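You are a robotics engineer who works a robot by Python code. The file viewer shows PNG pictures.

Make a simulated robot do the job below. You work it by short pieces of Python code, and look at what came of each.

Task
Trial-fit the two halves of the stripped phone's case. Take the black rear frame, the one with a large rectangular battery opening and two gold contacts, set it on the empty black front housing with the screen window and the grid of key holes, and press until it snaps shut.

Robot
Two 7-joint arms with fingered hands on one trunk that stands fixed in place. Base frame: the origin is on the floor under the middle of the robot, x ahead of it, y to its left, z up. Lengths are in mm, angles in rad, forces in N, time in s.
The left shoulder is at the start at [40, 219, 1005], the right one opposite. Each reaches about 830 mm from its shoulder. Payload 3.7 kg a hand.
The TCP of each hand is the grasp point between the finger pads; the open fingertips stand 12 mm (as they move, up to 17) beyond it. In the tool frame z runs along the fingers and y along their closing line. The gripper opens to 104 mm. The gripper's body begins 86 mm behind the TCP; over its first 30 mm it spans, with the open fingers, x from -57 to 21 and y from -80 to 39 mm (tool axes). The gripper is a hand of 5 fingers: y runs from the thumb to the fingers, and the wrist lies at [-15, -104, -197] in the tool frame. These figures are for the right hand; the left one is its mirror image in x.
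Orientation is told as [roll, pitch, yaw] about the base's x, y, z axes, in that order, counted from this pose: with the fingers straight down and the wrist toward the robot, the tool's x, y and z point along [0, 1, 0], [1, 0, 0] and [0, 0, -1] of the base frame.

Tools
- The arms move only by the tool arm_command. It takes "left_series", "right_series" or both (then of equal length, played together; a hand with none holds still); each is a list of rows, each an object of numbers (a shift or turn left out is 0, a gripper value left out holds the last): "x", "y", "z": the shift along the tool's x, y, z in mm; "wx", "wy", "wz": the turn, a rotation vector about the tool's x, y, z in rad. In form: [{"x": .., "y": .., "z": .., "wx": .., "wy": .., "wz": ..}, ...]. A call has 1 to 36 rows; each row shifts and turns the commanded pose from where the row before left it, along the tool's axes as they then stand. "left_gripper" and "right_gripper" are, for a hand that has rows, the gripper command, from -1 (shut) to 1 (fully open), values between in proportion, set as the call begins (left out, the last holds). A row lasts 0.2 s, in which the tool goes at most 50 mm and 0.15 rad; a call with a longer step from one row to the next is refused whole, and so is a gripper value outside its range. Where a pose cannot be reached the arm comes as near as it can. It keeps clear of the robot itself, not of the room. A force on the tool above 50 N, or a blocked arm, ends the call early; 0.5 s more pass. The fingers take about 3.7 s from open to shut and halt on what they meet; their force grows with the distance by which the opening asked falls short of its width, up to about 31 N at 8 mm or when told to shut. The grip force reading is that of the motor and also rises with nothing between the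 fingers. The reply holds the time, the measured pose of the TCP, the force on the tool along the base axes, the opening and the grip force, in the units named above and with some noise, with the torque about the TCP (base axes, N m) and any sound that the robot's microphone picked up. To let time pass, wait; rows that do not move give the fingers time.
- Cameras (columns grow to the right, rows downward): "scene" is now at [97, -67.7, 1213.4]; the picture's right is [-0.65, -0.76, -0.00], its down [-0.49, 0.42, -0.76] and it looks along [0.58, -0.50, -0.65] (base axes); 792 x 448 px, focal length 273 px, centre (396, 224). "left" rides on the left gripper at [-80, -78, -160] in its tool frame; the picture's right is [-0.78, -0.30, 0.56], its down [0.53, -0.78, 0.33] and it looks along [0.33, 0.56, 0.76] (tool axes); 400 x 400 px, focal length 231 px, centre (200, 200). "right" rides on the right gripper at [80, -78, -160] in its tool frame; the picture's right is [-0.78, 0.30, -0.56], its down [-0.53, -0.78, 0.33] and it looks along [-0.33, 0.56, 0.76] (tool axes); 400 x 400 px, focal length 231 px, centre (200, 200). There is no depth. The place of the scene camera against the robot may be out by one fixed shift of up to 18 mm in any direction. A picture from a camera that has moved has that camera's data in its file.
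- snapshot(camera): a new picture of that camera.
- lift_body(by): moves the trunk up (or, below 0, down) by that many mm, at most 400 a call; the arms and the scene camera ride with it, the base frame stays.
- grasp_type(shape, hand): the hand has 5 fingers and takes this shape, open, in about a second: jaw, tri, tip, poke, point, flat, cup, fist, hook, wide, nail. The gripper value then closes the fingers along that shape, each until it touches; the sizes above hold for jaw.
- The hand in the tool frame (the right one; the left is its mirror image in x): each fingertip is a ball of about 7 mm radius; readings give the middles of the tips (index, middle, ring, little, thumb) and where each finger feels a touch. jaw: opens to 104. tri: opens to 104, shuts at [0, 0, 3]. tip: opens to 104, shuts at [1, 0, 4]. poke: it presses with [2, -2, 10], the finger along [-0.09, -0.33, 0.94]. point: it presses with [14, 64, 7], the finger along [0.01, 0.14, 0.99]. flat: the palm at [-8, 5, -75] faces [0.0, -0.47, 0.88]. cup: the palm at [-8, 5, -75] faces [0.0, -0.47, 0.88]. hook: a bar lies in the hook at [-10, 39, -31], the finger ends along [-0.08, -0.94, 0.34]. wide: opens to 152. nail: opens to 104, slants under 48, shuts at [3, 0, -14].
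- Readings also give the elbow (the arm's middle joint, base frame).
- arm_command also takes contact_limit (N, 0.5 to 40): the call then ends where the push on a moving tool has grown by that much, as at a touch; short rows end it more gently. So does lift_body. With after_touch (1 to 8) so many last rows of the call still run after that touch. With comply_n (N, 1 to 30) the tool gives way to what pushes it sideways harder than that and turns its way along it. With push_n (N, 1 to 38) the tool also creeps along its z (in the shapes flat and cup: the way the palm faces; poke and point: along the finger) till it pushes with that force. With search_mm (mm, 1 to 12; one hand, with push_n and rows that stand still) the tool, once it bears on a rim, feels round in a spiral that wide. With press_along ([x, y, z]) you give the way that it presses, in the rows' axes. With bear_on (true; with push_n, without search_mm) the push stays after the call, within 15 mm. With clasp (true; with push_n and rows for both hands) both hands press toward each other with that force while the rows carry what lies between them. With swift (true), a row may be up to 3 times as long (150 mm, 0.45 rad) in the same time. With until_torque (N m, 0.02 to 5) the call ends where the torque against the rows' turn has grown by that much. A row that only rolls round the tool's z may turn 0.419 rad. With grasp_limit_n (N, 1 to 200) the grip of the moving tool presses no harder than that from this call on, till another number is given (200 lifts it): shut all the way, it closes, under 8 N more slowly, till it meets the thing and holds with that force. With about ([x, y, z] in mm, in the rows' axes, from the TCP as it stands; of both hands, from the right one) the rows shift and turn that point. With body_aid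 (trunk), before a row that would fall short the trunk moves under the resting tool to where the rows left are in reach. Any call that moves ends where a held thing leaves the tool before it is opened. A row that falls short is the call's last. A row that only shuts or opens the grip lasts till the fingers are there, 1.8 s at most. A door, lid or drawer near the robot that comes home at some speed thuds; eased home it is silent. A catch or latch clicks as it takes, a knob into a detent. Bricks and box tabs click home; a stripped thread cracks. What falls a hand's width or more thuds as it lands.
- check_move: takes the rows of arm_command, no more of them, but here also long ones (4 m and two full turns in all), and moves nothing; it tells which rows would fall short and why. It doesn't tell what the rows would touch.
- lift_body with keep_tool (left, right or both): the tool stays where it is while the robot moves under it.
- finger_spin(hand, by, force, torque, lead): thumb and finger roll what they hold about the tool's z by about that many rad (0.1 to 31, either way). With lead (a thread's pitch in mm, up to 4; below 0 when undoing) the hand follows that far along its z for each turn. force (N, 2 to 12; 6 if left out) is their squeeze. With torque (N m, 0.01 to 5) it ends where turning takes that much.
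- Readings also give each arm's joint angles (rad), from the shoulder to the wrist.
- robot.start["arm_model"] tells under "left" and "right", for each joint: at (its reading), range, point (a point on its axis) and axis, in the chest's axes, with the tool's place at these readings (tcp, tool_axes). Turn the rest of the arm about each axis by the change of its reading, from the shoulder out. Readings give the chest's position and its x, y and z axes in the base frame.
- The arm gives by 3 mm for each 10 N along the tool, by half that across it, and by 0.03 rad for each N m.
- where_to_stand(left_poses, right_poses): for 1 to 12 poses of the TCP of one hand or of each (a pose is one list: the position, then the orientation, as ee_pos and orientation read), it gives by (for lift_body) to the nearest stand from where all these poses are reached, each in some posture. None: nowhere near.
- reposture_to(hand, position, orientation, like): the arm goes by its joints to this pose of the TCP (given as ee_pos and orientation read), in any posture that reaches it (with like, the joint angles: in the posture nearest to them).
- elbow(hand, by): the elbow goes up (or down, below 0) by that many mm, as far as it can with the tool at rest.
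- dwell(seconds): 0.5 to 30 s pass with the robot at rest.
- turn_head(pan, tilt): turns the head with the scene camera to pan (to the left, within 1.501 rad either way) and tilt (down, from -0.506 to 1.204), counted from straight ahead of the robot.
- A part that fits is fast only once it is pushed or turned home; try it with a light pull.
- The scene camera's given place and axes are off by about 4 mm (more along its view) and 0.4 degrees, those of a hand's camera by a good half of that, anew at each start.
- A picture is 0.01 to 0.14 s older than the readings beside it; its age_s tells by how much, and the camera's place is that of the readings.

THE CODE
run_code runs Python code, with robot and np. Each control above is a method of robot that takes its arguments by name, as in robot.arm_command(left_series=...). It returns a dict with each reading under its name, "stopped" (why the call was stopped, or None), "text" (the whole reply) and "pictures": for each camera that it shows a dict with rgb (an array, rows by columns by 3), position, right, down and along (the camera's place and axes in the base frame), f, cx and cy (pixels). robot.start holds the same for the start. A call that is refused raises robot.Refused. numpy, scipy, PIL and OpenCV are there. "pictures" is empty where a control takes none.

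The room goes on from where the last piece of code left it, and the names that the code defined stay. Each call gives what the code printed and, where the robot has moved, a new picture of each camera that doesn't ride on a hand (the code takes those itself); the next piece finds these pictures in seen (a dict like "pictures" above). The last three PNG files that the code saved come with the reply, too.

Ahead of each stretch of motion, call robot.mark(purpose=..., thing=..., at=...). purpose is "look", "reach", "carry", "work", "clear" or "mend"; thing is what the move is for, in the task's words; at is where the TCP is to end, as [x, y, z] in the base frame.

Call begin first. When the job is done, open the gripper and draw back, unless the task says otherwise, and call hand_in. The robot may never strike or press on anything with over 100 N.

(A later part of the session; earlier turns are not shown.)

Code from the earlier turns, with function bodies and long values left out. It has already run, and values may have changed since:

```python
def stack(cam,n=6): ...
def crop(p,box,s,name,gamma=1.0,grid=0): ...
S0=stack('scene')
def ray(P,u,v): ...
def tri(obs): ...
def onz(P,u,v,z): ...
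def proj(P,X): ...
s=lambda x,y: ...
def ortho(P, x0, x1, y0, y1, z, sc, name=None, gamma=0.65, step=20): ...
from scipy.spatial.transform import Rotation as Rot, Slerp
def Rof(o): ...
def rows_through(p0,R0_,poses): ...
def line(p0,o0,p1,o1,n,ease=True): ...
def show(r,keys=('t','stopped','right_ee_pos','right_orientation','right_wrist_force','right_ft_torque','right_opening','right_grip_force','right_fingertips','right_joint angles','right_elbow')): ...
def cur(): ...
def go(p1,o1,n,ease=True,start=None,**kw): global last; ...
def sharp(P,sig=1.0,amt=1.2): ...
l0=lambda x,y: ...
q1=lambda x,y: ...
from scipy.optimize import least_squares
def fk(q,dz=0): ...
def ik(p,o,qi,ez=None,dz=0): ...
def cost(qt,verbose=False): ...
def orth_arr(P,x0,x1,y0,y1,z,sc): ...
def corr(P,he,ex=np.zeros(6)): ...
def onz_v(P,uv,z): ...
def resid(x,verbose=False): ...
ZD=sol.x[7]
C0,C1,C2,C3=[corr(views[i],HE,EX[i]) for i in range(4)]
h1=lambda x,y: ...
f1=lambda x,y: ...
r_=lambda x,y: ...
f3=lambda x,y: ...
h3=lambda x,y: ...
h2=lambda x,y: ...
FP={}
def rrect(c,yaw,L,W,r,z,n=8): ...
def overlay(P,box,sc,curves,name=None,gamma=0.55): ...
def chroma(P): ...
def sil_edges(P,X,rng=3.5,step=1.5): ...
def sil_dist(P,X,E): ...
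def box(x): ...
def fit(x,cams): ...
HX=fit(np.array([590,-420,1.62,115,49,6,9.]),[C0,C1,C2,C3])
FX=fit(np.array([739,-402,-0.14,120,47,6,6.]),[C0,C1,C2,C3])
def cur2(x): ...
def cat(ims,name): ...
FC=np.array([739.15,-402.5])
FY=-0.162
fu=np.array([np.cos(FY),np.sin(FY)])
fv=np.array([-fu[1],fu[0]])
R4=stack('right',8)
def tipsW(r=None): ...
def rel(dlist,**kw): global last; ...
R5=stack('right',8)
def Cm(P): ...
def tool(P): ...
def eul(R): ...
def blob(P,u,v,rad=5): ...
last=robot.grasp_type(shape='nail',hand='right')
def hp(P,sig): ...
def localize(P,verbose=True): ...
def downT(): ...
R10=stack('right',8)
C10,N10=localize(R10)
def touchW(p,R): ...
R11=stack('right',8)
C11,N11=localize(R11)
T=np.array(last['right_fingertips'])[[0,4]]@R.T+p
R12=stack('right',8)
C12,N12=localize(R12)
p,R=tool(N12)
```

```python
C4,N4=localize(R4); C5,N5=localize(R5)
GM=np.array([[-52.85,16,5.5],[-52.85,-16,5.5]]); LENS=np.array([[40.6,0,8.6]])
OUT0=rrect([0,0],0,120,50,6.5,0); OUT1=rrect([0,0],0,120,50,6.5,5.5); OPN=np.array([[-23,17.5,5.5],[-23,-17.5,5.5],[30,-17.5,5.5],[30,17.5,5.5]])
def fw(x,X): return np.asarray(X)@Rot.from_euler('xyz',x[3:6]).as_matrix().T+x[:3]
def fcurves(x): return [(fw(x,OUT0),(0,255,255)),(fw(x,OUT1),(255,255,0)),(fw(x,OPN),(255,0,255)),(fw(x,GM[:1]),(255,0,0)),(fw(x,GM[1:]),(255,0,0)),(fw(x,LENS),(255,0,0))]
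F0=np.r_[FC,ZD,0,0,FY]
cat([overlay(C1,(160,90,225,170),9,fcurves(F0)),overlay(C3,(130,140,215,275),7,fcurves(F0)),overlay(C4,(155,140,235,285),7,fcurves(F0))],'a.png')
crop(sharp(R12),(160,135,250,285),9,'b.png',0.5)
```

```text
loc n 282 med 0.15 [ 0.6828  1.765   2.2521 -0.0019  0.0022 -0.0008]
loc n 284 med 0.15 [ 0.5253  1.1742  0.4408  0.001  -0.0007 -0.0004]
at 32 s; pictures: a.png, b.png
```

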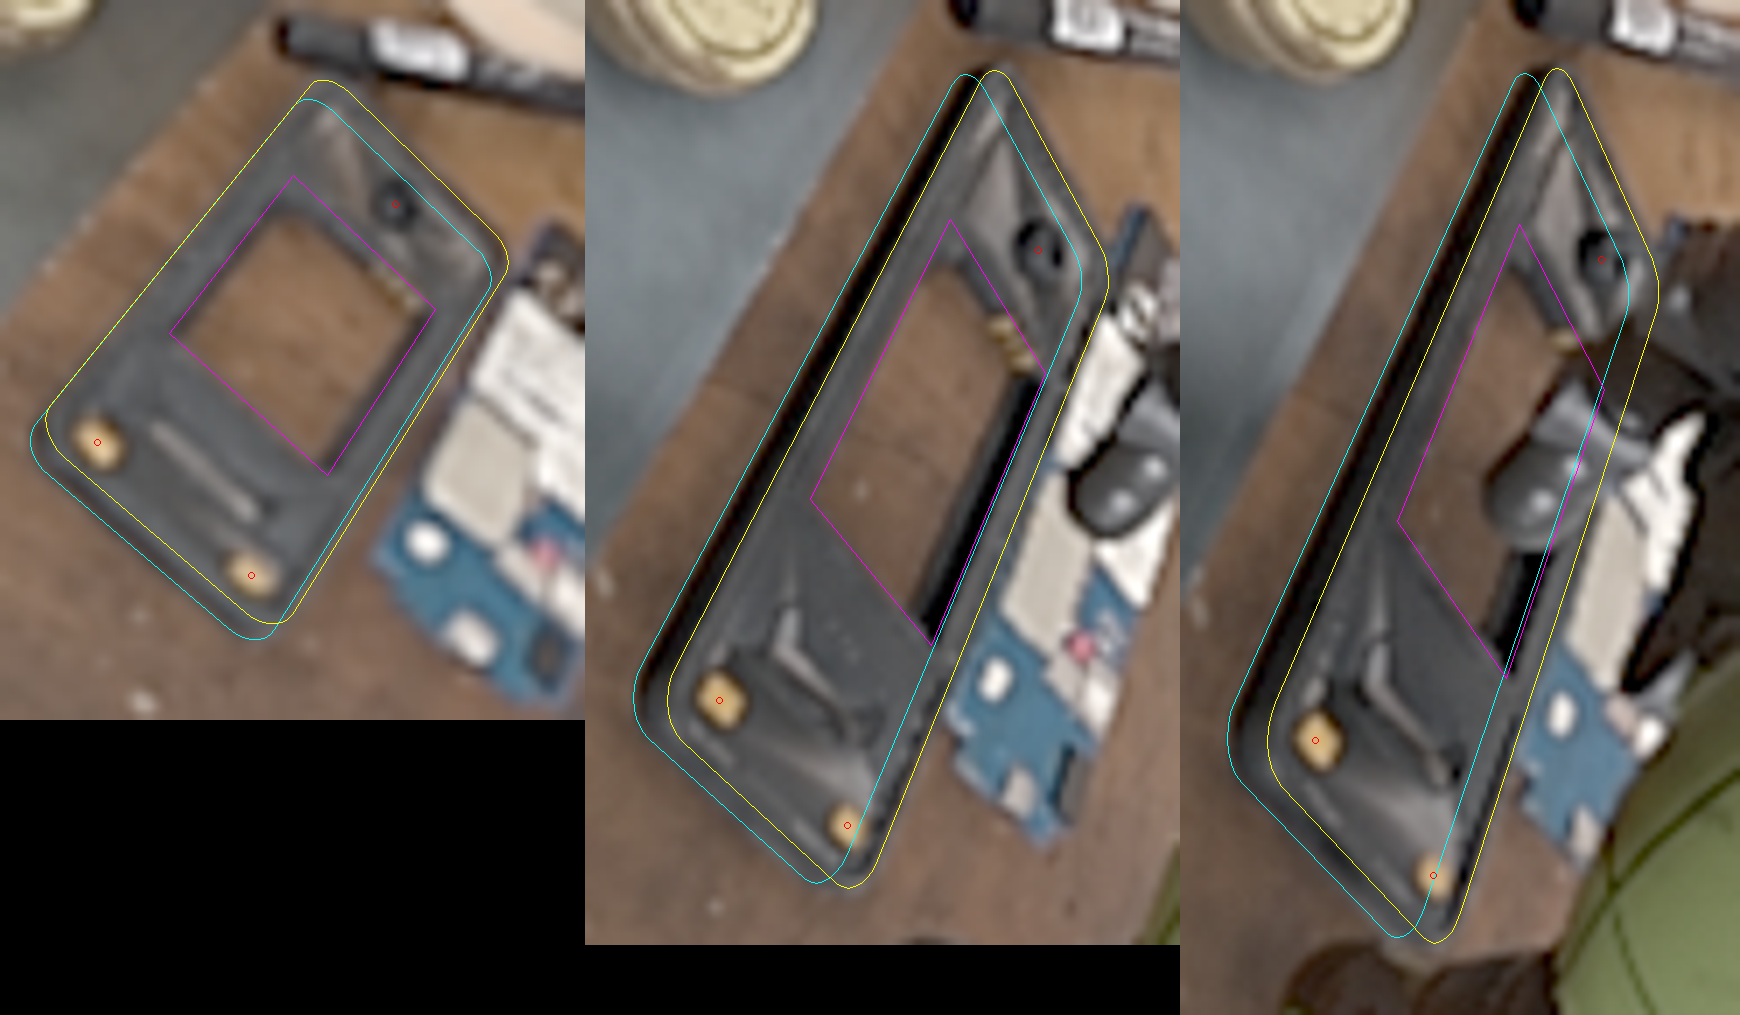

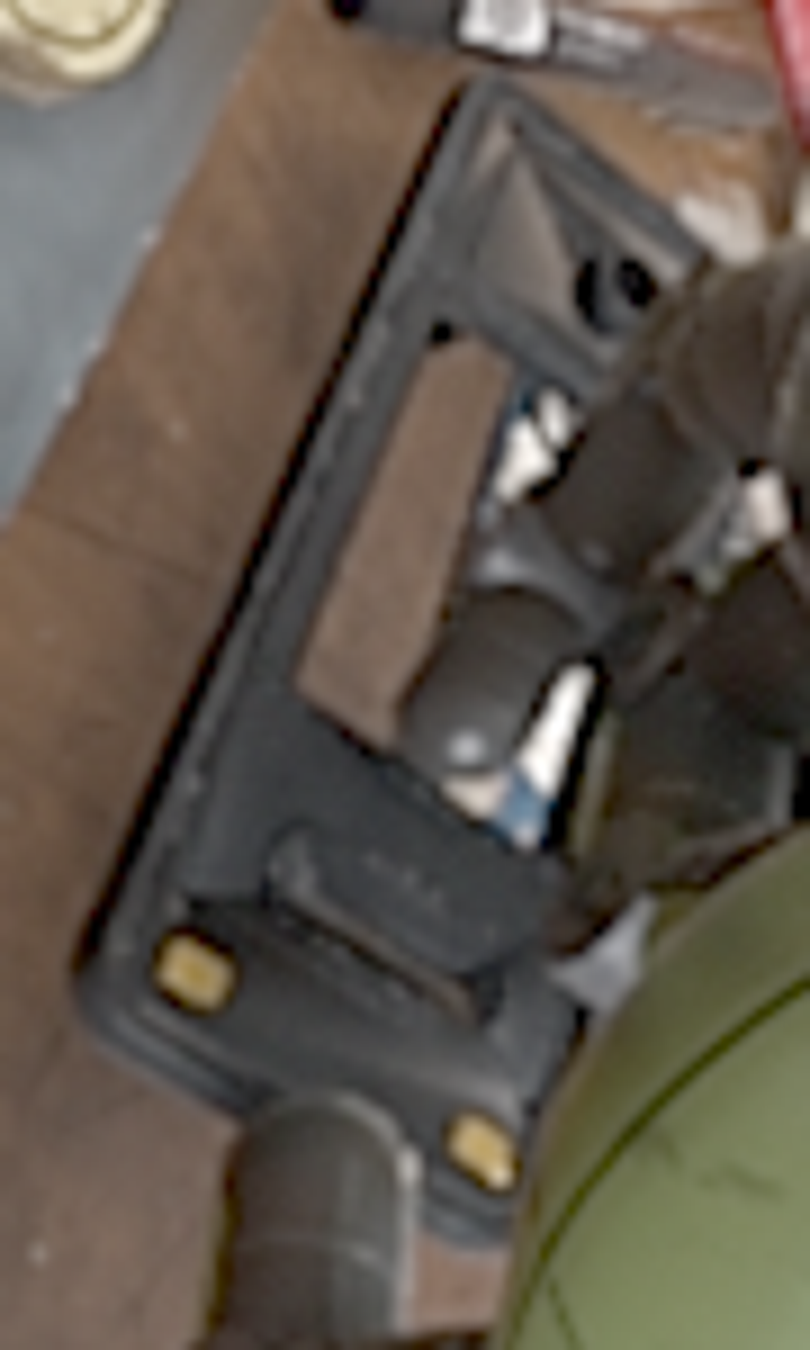

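```python
def fit_frame(C,x,pts,keep=lambda E:np.ones(len(E),bool),wsil=0.35):
    # pts: list of (model point, uv, weight)
    MP=np.array([p[0] for p in pts]);UVp=np.array([p[1] for p in pts]);Wp=np.array([p[2] for p in pts])[:,None]
    O=np.vstack([OUT0,OUT1])
    x=least_squares(lambda x:((proj(C,fw(x,MP))-UVp)*Wp).ravel(),x,x_scale=[1]*3+[.02]*3).x; print('pts only',x.round(3))
    if wsil:
      for it in range(3):
        E=sil_edges(C,fw(x,O)); E=E[keep(E)]
        s_=least_squares(lambda x:np.r_[((proj(C,fw(x,MP))-UVp)*Wp).ravel(),wsil*sil_dist(C,fw(x,O),E)],x,x_scale=[1]*3+[.02]*3,loss='soft_l1',f_scale=0.3); x=s_.x
      print('with sil',x.round(3),len(E),(proj(C,fw(x,MP))-UVp).round(1).tolist())
    return x
b=lambda x,y:np.array([160+x/9,135+y/9])
pts12=[(GM[0],blob(C12,*b(195,972),6),2),(GM[1],blob(C12,*b(482,1150),5),2),(LENS[0],b(615,292),1),(OPN[0],b(291,692),1)]
F12=fit_frame(C12,np.r_[FC,ZD+22,-0.45,0,FY],pts12,keep=lambda E:(E[:,0]<185)|((E[:,1]<230)&(E[:,0]<232)&((E[:,0]<215)|(E[:,1]<160))))
overlay(C12,(160,135,250,285),8,fcurves(F12),'a.png',0.5)
p,R=tool(N12); Rf=Rot.from_euler('xyz',F12[3:]).as_matrix(); FT_p=R.T@(F12[:3]-p); FT_R=R.T@Rf; print(FT_p.round(1),FT_R.round(3))
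print('touch in frame coords',[(FT_R.T@(np.array(t)-FT_p)).round(1) for t in ([-3.1,18.5,-7.9],[-2.2,-19.5,-6.8])],[(FT_R.T@(np.array(t)-FT_p)).round(1) for t in ([1.9,22.3,-14.6],[1.5,-24.7,-15.1])])
qn=np.array(last['right_joint angles']); print(fk(qn)[0]-p)
for roll,pitch in ((-0.3,0),(-0.35,0),(-0.4,0),(-0.45,0),(-0.5,0),(-0.55,0),(-0.35,0.05),(-0.4,0.05)):
    Rr=Rof([roll,pitch,1.637]); pp=np.array([589.9,-460.9,774])-Rr@np.array([-2,0,-7])
    q,e=ik(pp,[roll,pitch,1.637],np.array([1.4,0.8,-1.3,0.5,-1,1.5,0.9]),960)
    pc,oc=cur(); poses=line(pc,oc,pp+[0,0,20],[roll,pitch,1.637],16)+[(pp,Rr)]
    print(roll,pitch,pp.round(1),q.round(2),e.round(1),robot.check_move(right_series=rows_through(pc,Rof(oc),poses))['text'].split('\n')[0])
```

```text
pts only [ 739.418 -405.023  784.438   -0.527    0.002   -0.166]
with sil [ 740.066 -406.217  784.372   -0.538   -0.018   -0.148] 101 [[0.0, 0.9], [-0.0, -0.1], [1.0, 0.2], [0.4, -0.6]]
[-0.6 41.7 -3.7] [[-0.001  1.     0.019]
 [ 1.     0.002 -0.019]
 [-0.019  0.019 -1.   ]]
touch in frame coords [array([-23.1,  -2.6,   4.6]), array([-61.1,  -1.7,   4.3])] [array([-19.2,   2.3,  11.3]), array([-66.2,   1.8,  12.7])]
[-1.58693413 -0.01997487  3.972005  ]
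-0.3 0 [ 590.1 -460.9  766.7] [ 1.46  0.66 -1.33  0.13 -1.07  1.64  0.88] 6.7 right hand would fall short: row 16 (row 16: the arm is stretched; short by 3.0 mm and 0.052 rad; no clear posture reaches the last pose from here; it does with the tool turned by [-0.157, -0.192, -0.052] rad about the base axes; with body_aid the robot looks for a place from which the rows are in reach)
-0.35 0 [ 590.4 -460.9  766.7] [ 1.45  0.67 -1.32  0.13 -1.05  1.63  0.85] 2.0 right hand would fall short: row 17 (row 17: the arm is stretched; short by 21.0 mm and 0.0 rad; the last pose is in reach with the trunk moved by -50.0 mm; with body_aid the robot looks for a place from which the rows are in reach)
-0.4 0 [ 590.8 -460.8  766.8] [ 1.32  0.74 -0.81  0.35 -1.44  1.62  0.93] 0.0 every row is in reach
-0.45 0 [ 591.1 -460.8  766.8] [ 1.32  0.84 -1.09  0.5  -1.13  1.51  0.95] 0.0 every row is in reach
-0.5 0 [ 591.5 -460.8  766.9] [ 1.31  0.9  -1.18  0.6  -1.02  1.43  0.93] 0.0 every row is in reach
-0.55 0 [ 591.8 -460.8  767. ] [ 1.3   0.95 -1.23  0.68 -0.95  1.36  0.91] 0.0 every row is in reach
-0.35 0.05 [ 590.4 -461.2  766.7] [ 1.32  0.68 -0.55  0.33 -1.77  1.68  0.95] 0.0 every row is in reach
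-0.4 0.05 [ 590.8 -461.2  766.8] [ 1.32  0.81 -1.    0.49 -1.29  1.55  0.99] 0.0 every row is in reach
at 32 s; pictures: scene, a.png
```

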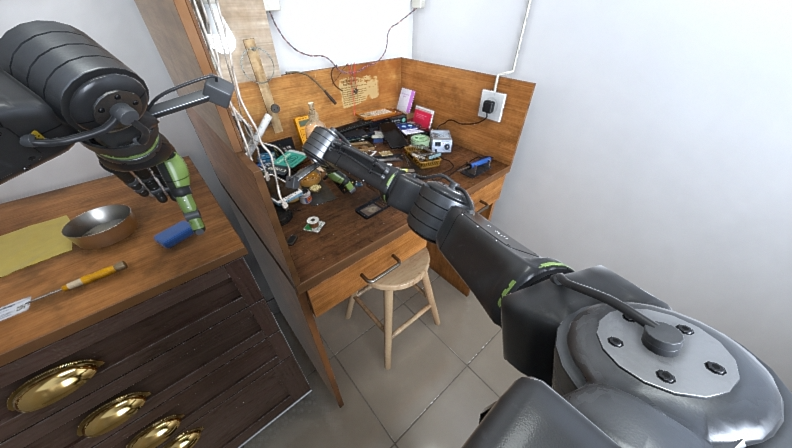

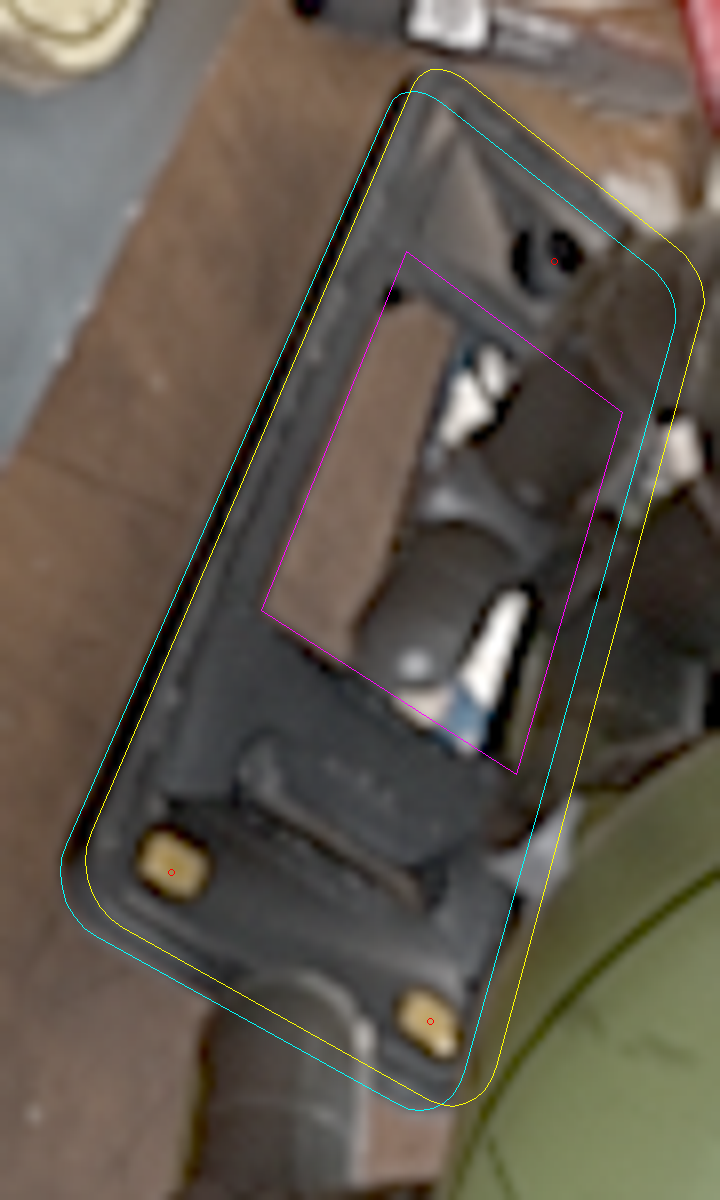

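```python
HC=HX[:2].copy(); HY=1.636; hu=np.array([np.cos(HY),np.sin(HY)]); hv=np.array([-hu[1],hu[0]]); HH=8.7
Fm=np.array([739.7,-405.6,784.4,-0.53,-0.006,-0.158]); p,R=tool(N12); FT_p=R.T@(Fm[:3]-p); FT_R=R.T@Rot.from_euler('xyz',Fm[3:]).as_matrix()
def tcp_for(theta,dz,dt=0):
    Rf=Rot.from_euler('xyz',[-theta,0,HY]).as_matrix(); hinge=np.r_[HC+(25+dt)*hv,ZD+HH+dz]; c=hinge-Rf@np.array([0,25,0])
    Rt=Rf@FT_R.T; return c-Rt@FT_p,eul(Rt)
ph,oh=tcp_for(0.46,8); print(ph,oh)
pc=p; oc=eul(R)
poses=line(pc,oc,ph,oh,20)
poses=[(q+np.array([0,0,14*np.sin(np.pi*((i+1)/20)**0.7)]),Q) for i,(q,Q) in enumerate(poses)]
rows=rows_through(pc,Rof(oc),poses); txt=robot.check_move(right_series=rows)['text']; print(txt.split('\n')[0])
if txt.startswith('every'):
    robot.mark(purpose='carry',thing='black rear frame',at=[float(v) for v in ph.round(1)])
    last=robot.arm_command(right_series=rows); show(last)
    R13=stack('right',10); S13=stack('scene',8); crop(R13,(0,0,400,400),2,'b.png',0.65)
    C13,N13=localize(R13); p,R=tool(N13); print(p.round(1),eul(R).round(3))
    def fpose(p,R): return np.r_[p+R@FT_p,Rot.from_matrix(R@FT_R).as_euler('xyz')]
    hcurves=[(rrect(HC,HY,120,50,6,ZD),(0,255,0)),(rrect(HC,HY,120,50,6,ZD+HH),(0,255,0))]
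    overlay(C13,(135,125,255,295),7,fcurves(fpose(p,R))+hcurves,'a.png',0.5)
```

```text
[ 588.85502788 -460.40236859  785.9965041 ] [-0.44867455  0.0053663   1.63781836]
every row is in reach
t: 36.3
right_ee_pos: [590.4, -460.4, 786.2]
right_orientation: [-0.448, 0.002, 1.637]
right_wrist_force: [0.4, 0.5, 0.2]
right_ft_torque: [0.0, -0.03, 0.0]
right_opening: 32.6
right_grip_force: 3.1
right_shape: nail
right_fingertips: [[1.9, 22.3, -14.6], [-9.2, -2.9, -53.6], [-24.6, -5.5, -62.4], [-36.3, -7.2, -67.1], [2.2, -24.3, -15.1]]
right_touch: [[-2.3, 18.1, -8.9], -, -, -, [-2.1, -18.7, -7.2]]
right_joint angles: [1.225, 0.82, -0.658, 0.595, 1.658, -1.621, -2.101]
right_elbow: [256.9, -441.8, 944.6]
right joints allow a turn about the tool's z of: [1.222, -0.175]
trunk travel left (down, up): [-242.0, 229.0]
chest position: [2.0, -1.9, 1005.2]
head pan, tilt: [-0.71, 0.7]
loc n 227 med 0.06 [ 0.8246  2.1449  0.1754  0.0011 -0.005  -0.0005]
[ 590.9 -457.7  785.5] [-0.454  0.001  1.637]
at 36 s; pictures: scene, b.png, a.png
```

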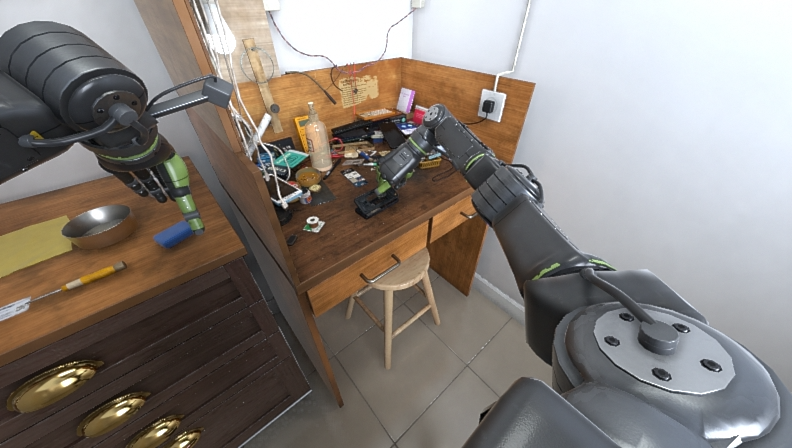

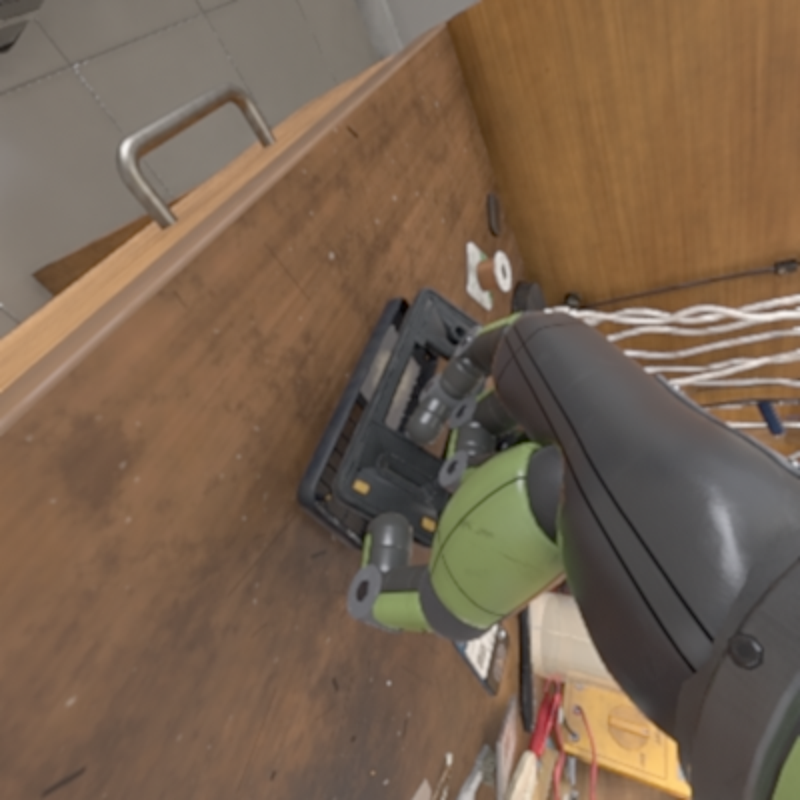

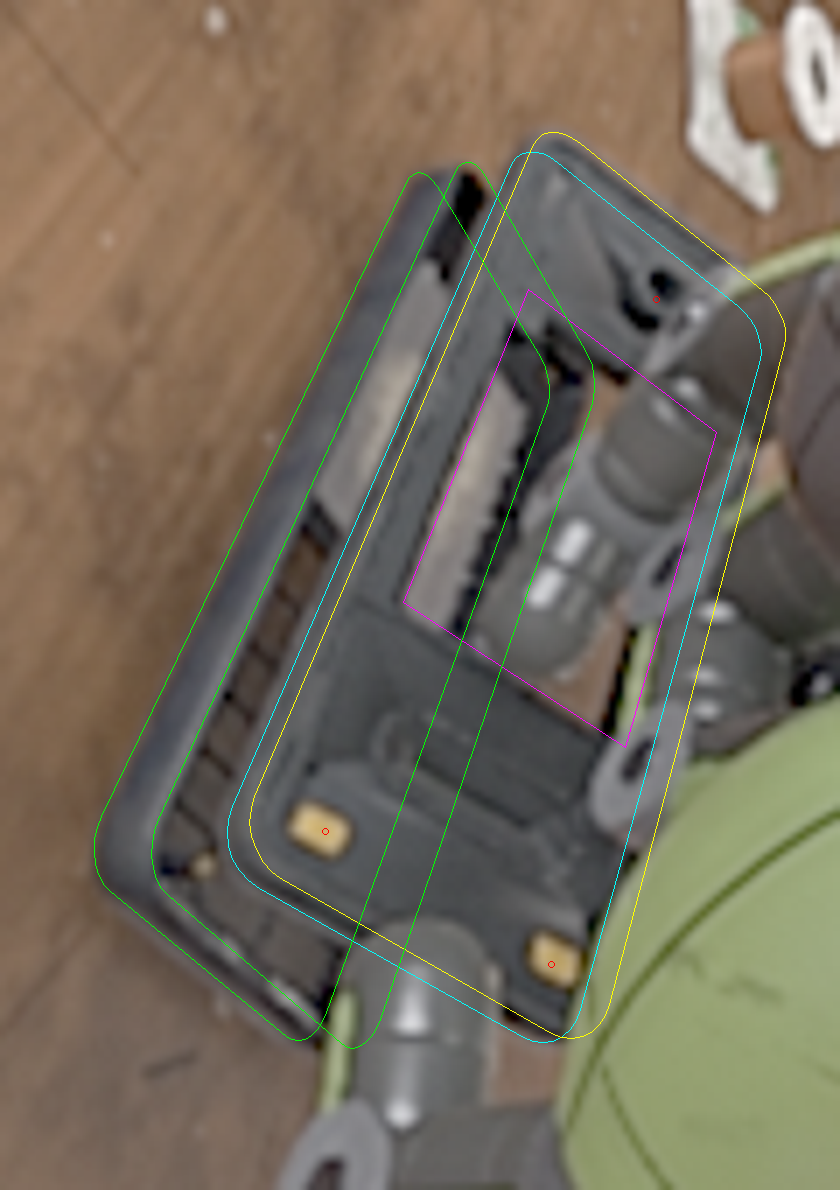

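```python
print('post',(proj(C13,FP['post_near'])-[135,125])*7, (blob(C13,135+204/7,125+865/7,3)-[135,125])*7)
for k in ('post_far','post_near','b_far_l','b_near_l','w1','w2'): print(k,round((FP[k][:2]-HC)@hu,1),round((FP[k][:2]-HC)@hv,1),round(FP[k][2]-ZD,1))
b=lambda x,y:np.array([135+x/7,125+y/7])
pts13=[(GM[0],blob(C13,*b(320,830),6),2),(GM[1],blob(C13,*b(553,958),5),2),(LENS[0],b(650,300),1),(OPN[0],b(404,603),1)]
print([p[1].round(2) for p in pts12],[p[1].round(2) for p in pts13])
F13=fit_frame(C13,fpose(p,R),pts13,wsil=0)
def hrel(X): X=np.atleast_2d(X); return np.c_[(X[:,:2]-HC)@hu,(X[:,:2]-HC)@hv,X[:,2]-ZD-HH].round(1)
KEY=np.array([[-53,25,0],[53,25,0],[-60,0,0],[60,0,0]])
print(hrel(fw(F13,KEY))); print(hrel(fw(fpose(p,R),KEY)))
def sil_st(C,X,z):
    E=sil_edges(C,X); W=onz_v(C,E,z); return W
cat([overlay(C13,(140,215,215,285),12,fcurves(F13)+hcurves,None,0.5),overlay(C13,(180,135,250,205),12,fcurves(F13)+hcurves,None,0.5)],'a.png')
cat([crop(sharp(R13),(140,215,215,285),12,'/tmp/t.jpg',0.5),crop(sharp(R13),(180,135,250,205),12,'/tmp/t.jpg',0.5)],'b.png')
cat([crop(sharp(S0),(345,175,415,230),12,'/tmp/t.jpg',0.5),crop(sharp(S13),(345,175,415,230),12,'/tmp/t.jpg',0.5)],'c.png')
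```

```text
post [202.38218985 867.88738615] [205.84440299 866.31399254]
post_far -56.1 -19.6 11.0
post_near -56.1 18.3 11.2
b_far_l 55.6 -19.7 2.4
b_near_l 55.7 18.7 3.1
w1 46.8 -19.1 1.0
w2 0.5 -19.5 0.6
[array([181.46, 243.14]), array([213.79, 262.83]), array([228.33, 167.44]), array([192.33, 211.89])] [array([180.72, 243.5 ]), array([214.45, 262.25]), array([227.86, 167.86]), array([192.71, 211.14])]
pts only [ 586.556 -416.697  789.002   -0.52     0.006    1.627]
[[-50.4  22.6   6.6]
 [ 55.6  21.6   6. ]
 [-57.5   0.9  19. ]
 [ 62.5  -0.2  18.3]]
[[-50.4  22.8   7.3]
 [ 55.6  22.7   7.8]
 [-57.4   0.4  18.5]
 [ 62.6   0.4  19. ]]
at 36 s; pictures: a.png, b.png, c.png
```

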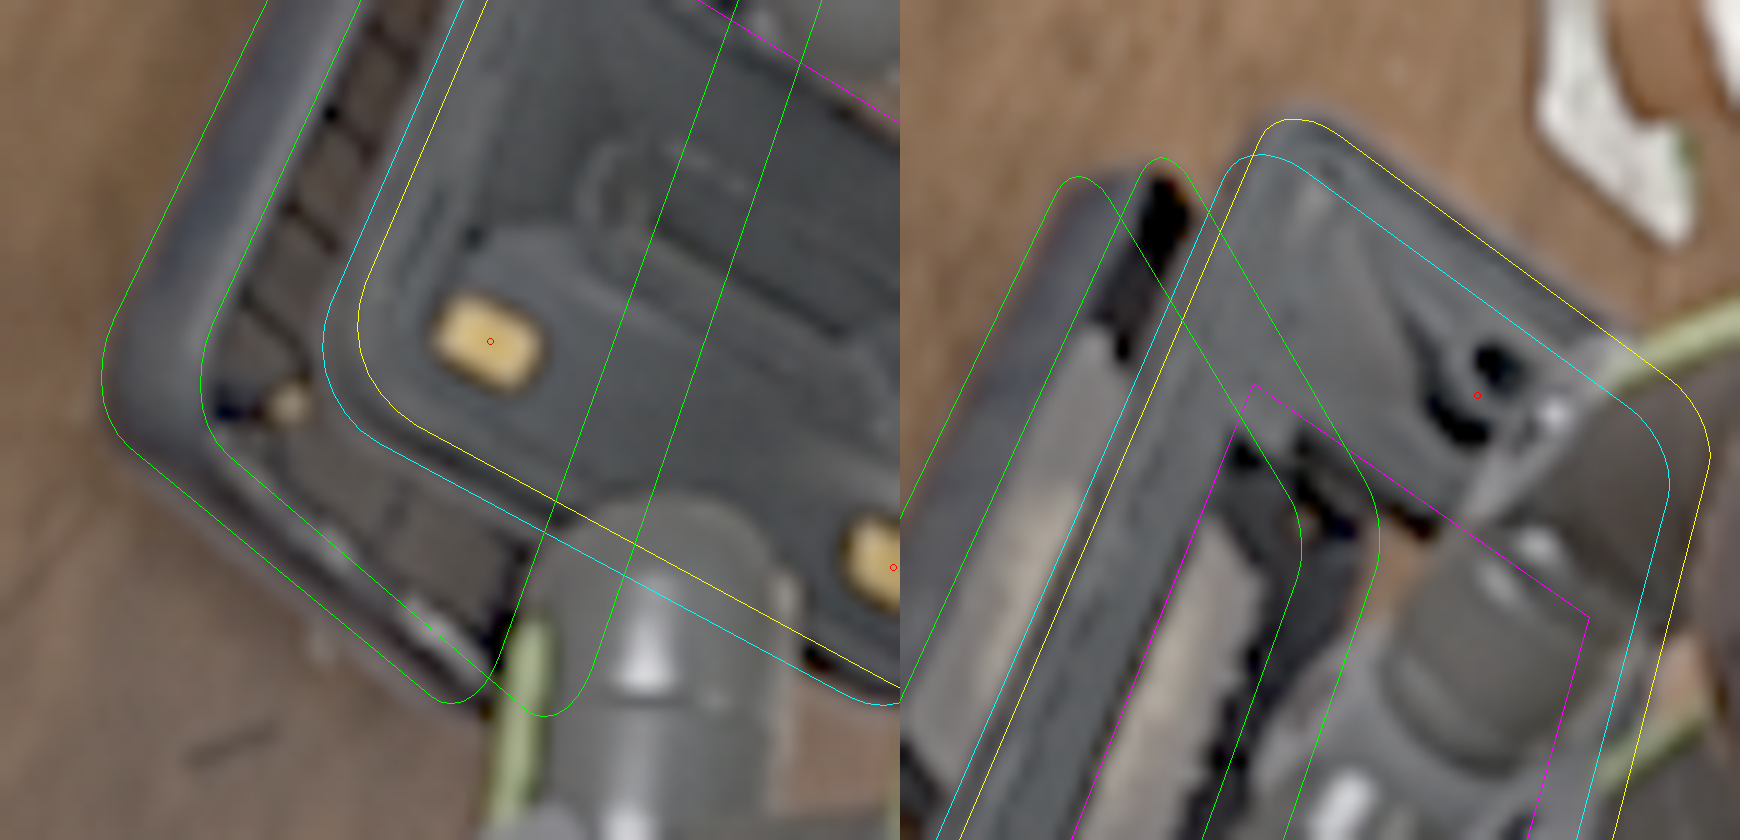

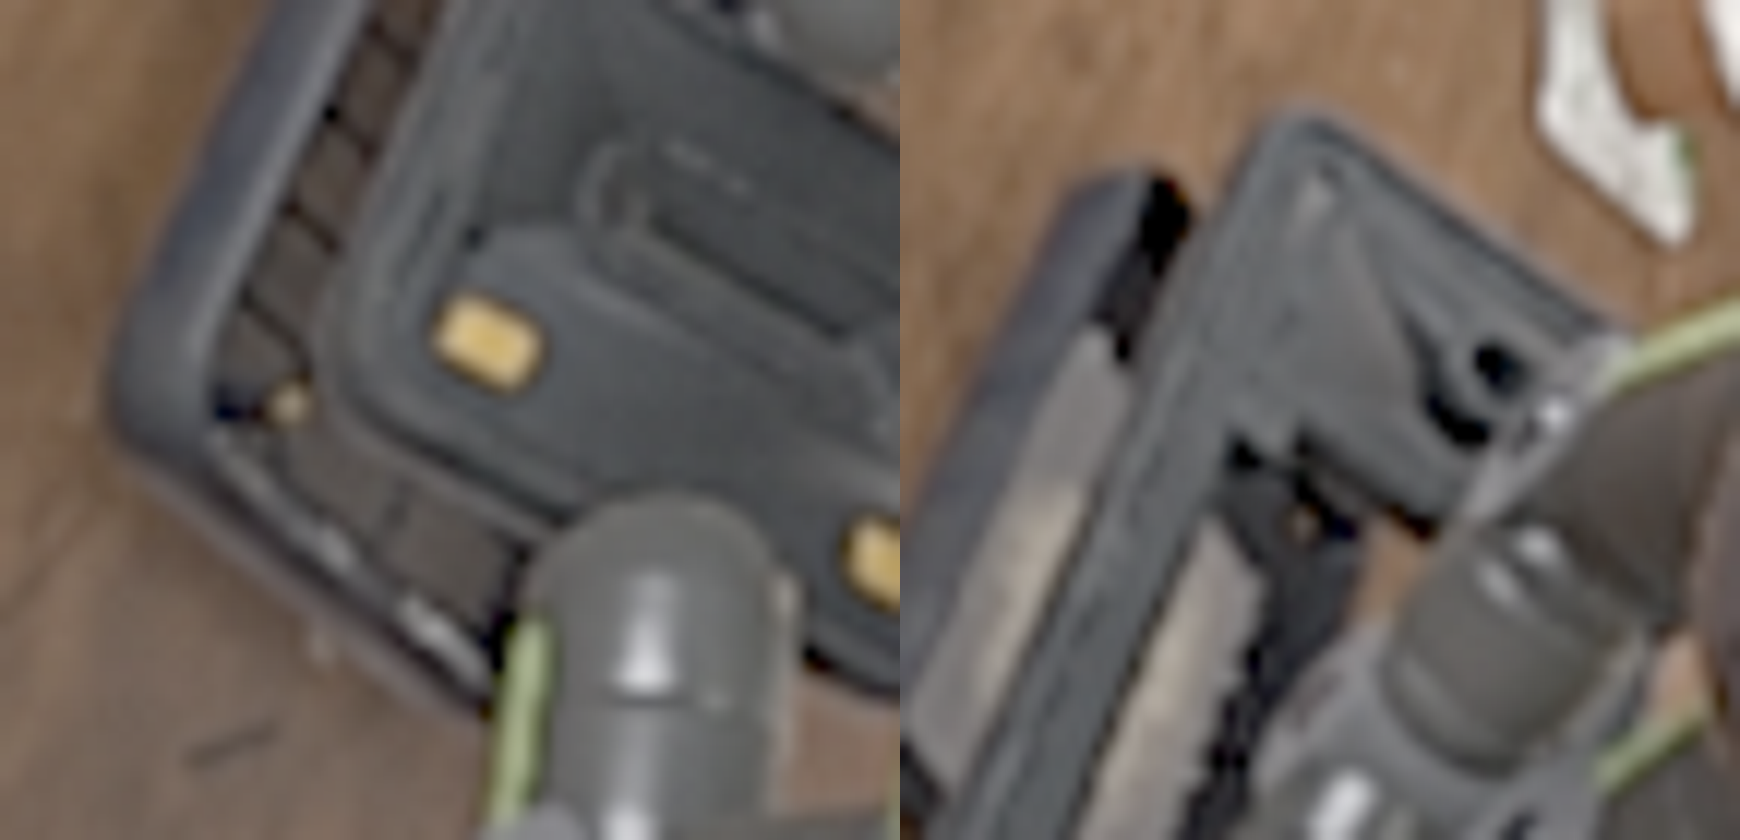

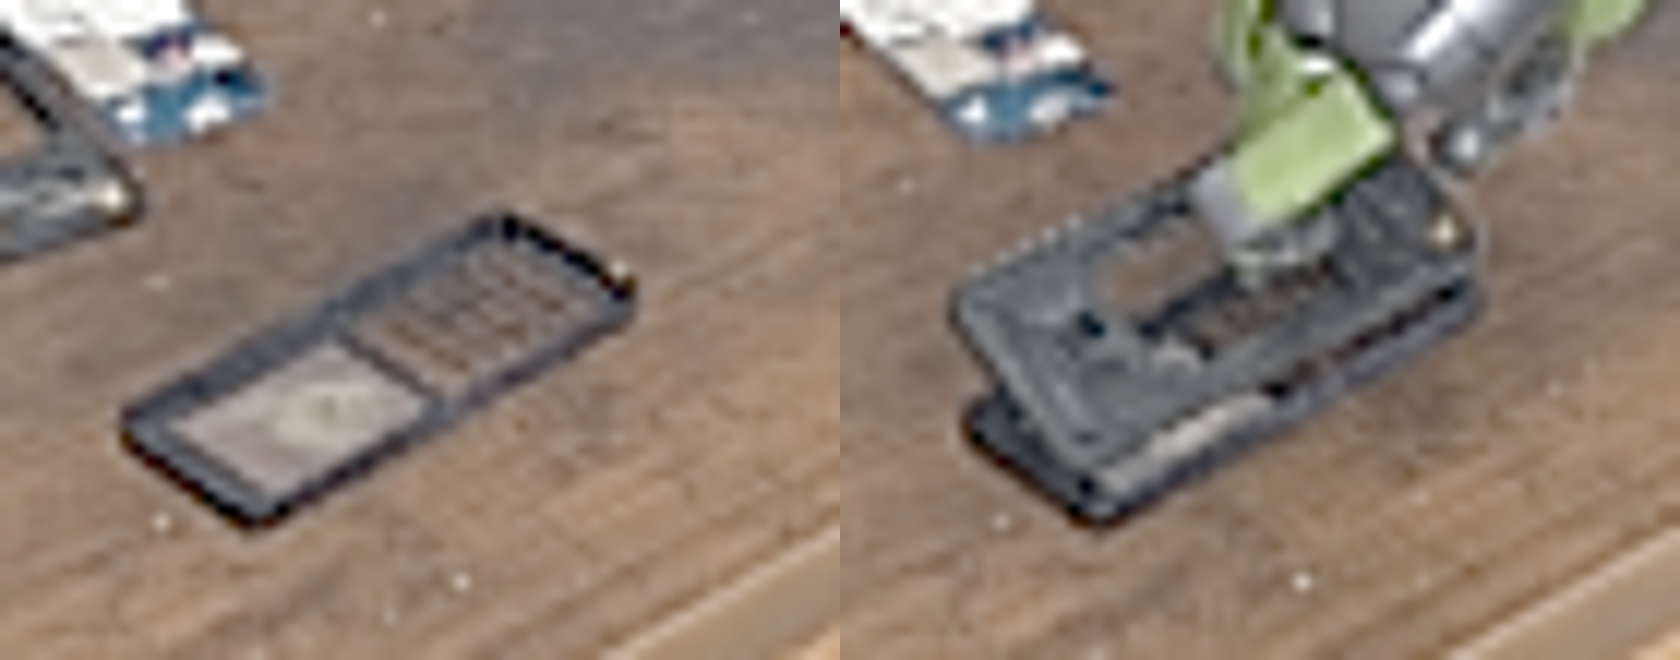

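```python
HC=HX[:2]-0.2*hu-0.55*hv
hcurves=[(rrect(HC,HY,120,50,6,ZD),(0,255,0)),(rrect(HC,HY,120,50,6,ZD+HH),(0,255,0))]
def hmove(ds,dt,dz): return np.r_[ds*hu+dt*hv,dz]
robot.mark(purpose='carry',thing='black rear frame',at=[594,-460,766])
rel([hmove(-3.0,2.1,-5.0)/2]*2)
def look(prev,name='a.png',n=8):
    P=stack('right',n); C,N=localize(P); p,R=tool(N); print('tcp',p.round(1),eul(R).round(3),hrel(p))
    return P,C,p,R
R14,C14,p14,Rt14=look(None)
pts14=[(GM[0],blob(C14,*pts13[0][1],6),2),(GM[1],blob(C14,*pts13[1][1],5),2),pts13[2],pts13[3]]; print([q[1].round(2) for q in pts14])
F14=fit_frame(C14,F13,pts14,wsil=0); print(hrel(fw(F14,KEY))); print(hrel(fw(fpose(p14,Rt14),KEY)))
cat([overlay(C14,(145,130,255,290),7,fcurves(F14)+hcurves,None,0.5),crop(sharp(R14),(145,130,255,290),7,'/tmp/t.jpg',0.5)],'a.png')
```

```text
t: 37.1
right_ee_pos: [587.7, -462.3, 779.3]
right_orientation: [-0.449, 0.002, 1.637]
right_wrist_force: [1.0, 0.3, -0.6]
right_ft_torque: [-0.02, -0.05, -0.01]
right_opening: 32.6
right_grip_force: 2.6
right_shape: nail
right_fingertips: [[1.9, 22.3, -14.6], [-9.2, -2.9, -53.6], [-24.6, -5.5, -62.4], [-36.3, -7.2, -67.1], [2.2, -24.3, -15.1]]
right_touch: [[-1.9, 18.4, -7.6], -, -, -, [-2.3, -19.0, -8.2]]
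right_joint angles: [1.215, 0.82, -0.656, 0.585, 1.658, -1.616, -2.114]
right_elbow: [255.2, -443.7, 942.5]
right joints allow a turn about the tool's z of: [1.222, -0.175]
trunk travel left (down, up): [-242.0, 229.0]
chest position: [1.9, -2.0, 1005.2]
head pan, tilt: [-0.71, 0.7]
loc n 219 med 0.06 [-0.5021  1.7921 -1.2841  0.0015 -0.0039 -0.0018]
tcp [ 588.6 -460.3  779. ] [-0.451  0.002  1.636] [[-41.    1.7   8.7]]
[array([180.68, 243.5 ]), array([214.45, 262.24]), array([227.86, 167.86]), array([192.71, 211.14])]
pts only [ 584.405 -419.353  782.521   -0.518    0.006    1.625]
[[-52.6  25.5   0.2]
 [ 53.4  24.4  -0.5]
 [-59.8   3.9  12.6]
 [ 60.2   2.6  11.8]]
[[-52.6  25.8   0.9]
 [ 53.4  25.6   1.3]
 [-59.7   3.4  12.1]
 [ 60.3   3.2  12.5]]
at 37 s; pictures: scene, a.png
```

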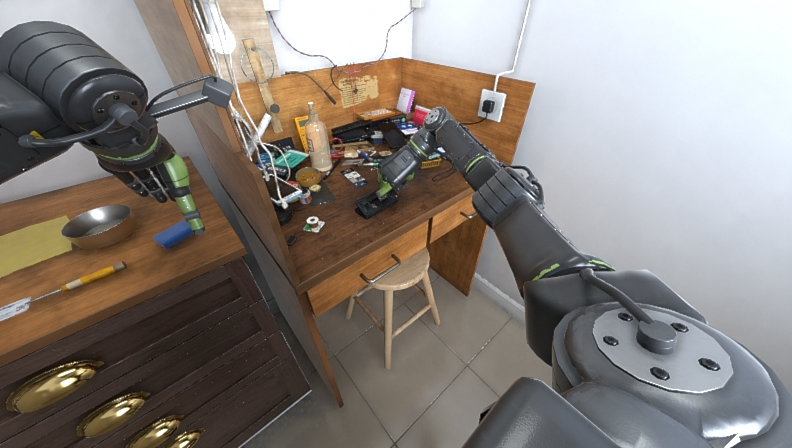

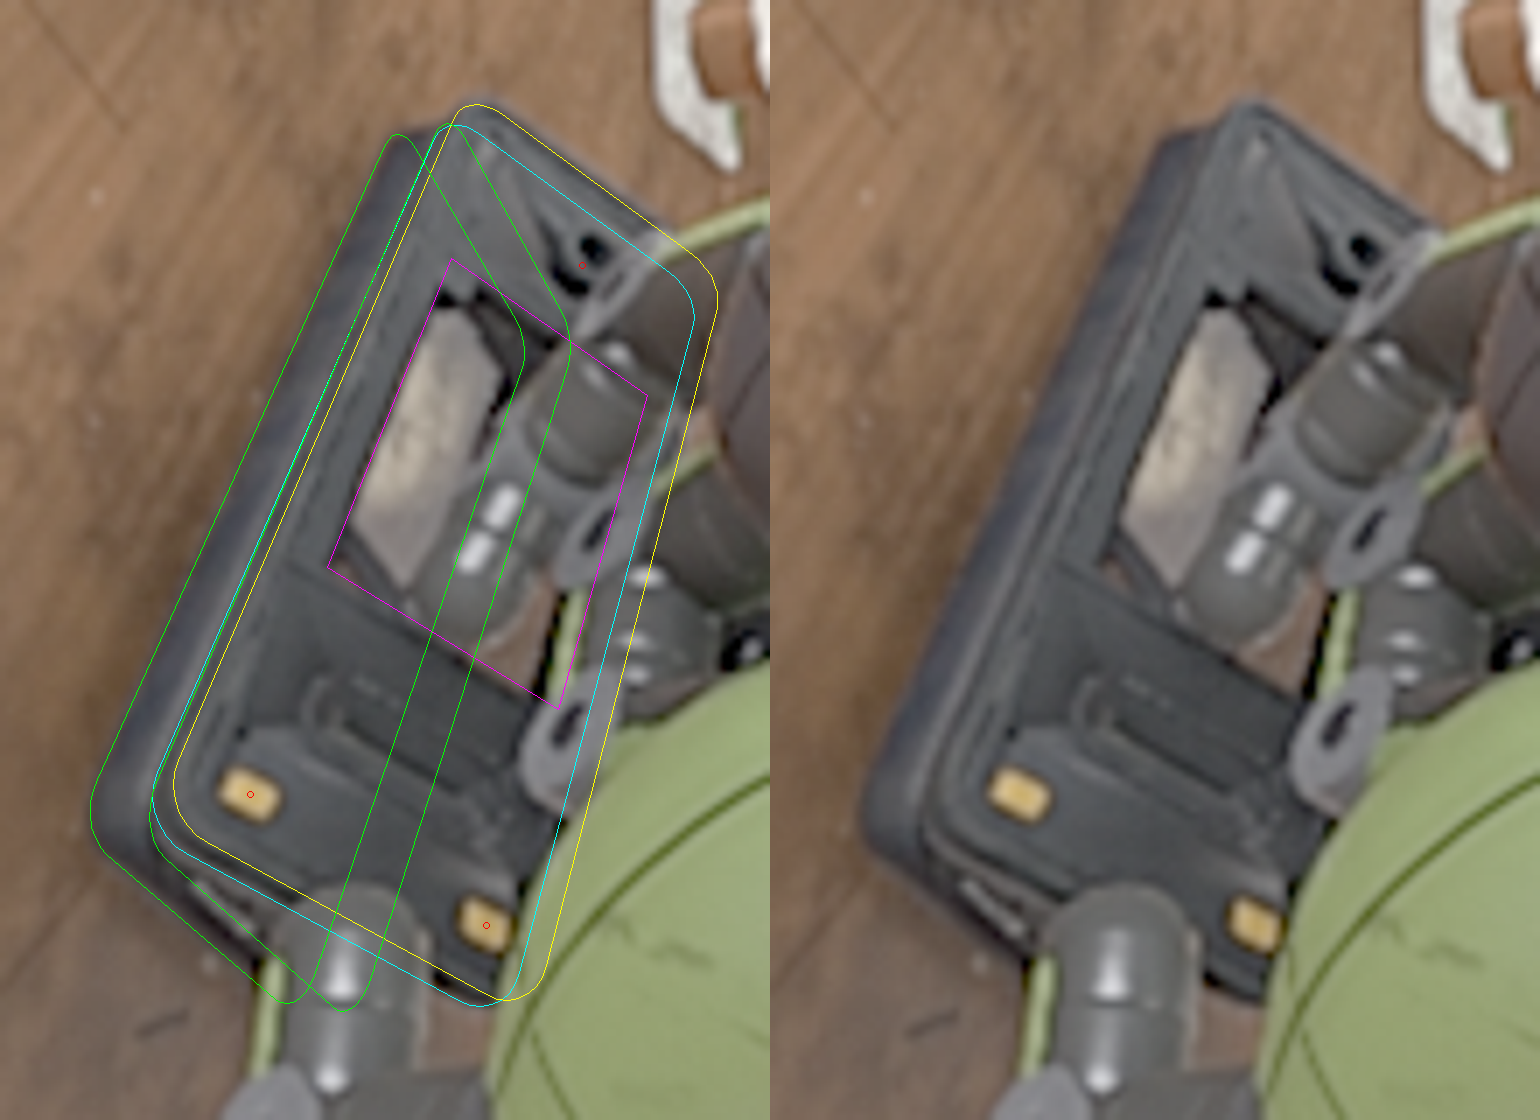

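```python
def arc(th): return np.array([-(27.5*np.cos(th)-4.5*np.sin(th)),27.5*np.sin(th)+4.5*np.cos(th)])
ths=np.linspace(0.5,0.2,5); d=[arc(b_)-arc(a_) for a_,b_ in zip(ths[:-1],ths[1:])]; d[0]=d[0]+[0.2,-0.3]
rel([hmove(-0.08,*v) for v in d])
R15,C15,p15,Rt15=look(None)
crop(sharp(R15),(145,130,255,290),7,'b.png',0.5)
def hinge_pose(theta,dz=0,dt=0):
    Rf=Rot.from_euler('xyz',[-theta,0,HY]).as_matrix(); return np.r_[np.r_[HC+(25+dt)*hv,ZD+HH+dz]-Rf@np.array([0,25,0]),-theta,0,HY]
cat([overlay(C15,(145,130,255,290),7,fcurves(hinge_pose(0.2))+hcurves,None,0.5),crop(sharp(R15),(145,130,255,290),7,'/tmp/t.jpg',0.5)],'b.png')
```

```text
t: 38.3
right_ee_pos: [591.0, -463.6, 772.3]
right_orientation: [-0.448, 0.002, 1.637]
right_wrist_force: [0.1, 0.1, 0.4]
right_ft_torque: [-0.03, 0.0, 0.0]
right_opening: 32.4
right_grip_force: 3.4
right_shape: nail
right_fingertips: [[1.9, 22.3, -14.6], [-9.2, -2.9, -53.6], [-24.6, -5.5, -62.4], [-36.3, -7.2, -67.1], [2.2, -24.3, -15.1]]
right_touch: [[-1.2, 18.7, -9.0], -, -, -, [-0.4, -19.4, -7.7]]
right_joint angles: [1.232, 0.796, -0.661, 0.524, 1.644, -1.613, -2.152]
right_elbow: [263.1, -439.6, 941.5]
right joints allow a turn about the tool's z of: [1.222, -0.175]
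trunk travel left (down, up): [-242.0, 229.0]
chest position: [1.8, -1.9, 1005.2]
head pan, tilt: [-0.71, 0.7]
loc n 212 med 0.05 [-0.7937  1.7651  0.6029  0.002  -0.0033 -0.0017]
tcp [ 591.9 -461.3  772.2] [-0.451  0.001  1.636] [[-42.1  -1.5   1.9]]
at 38 s; pictures: scene, b.png
```

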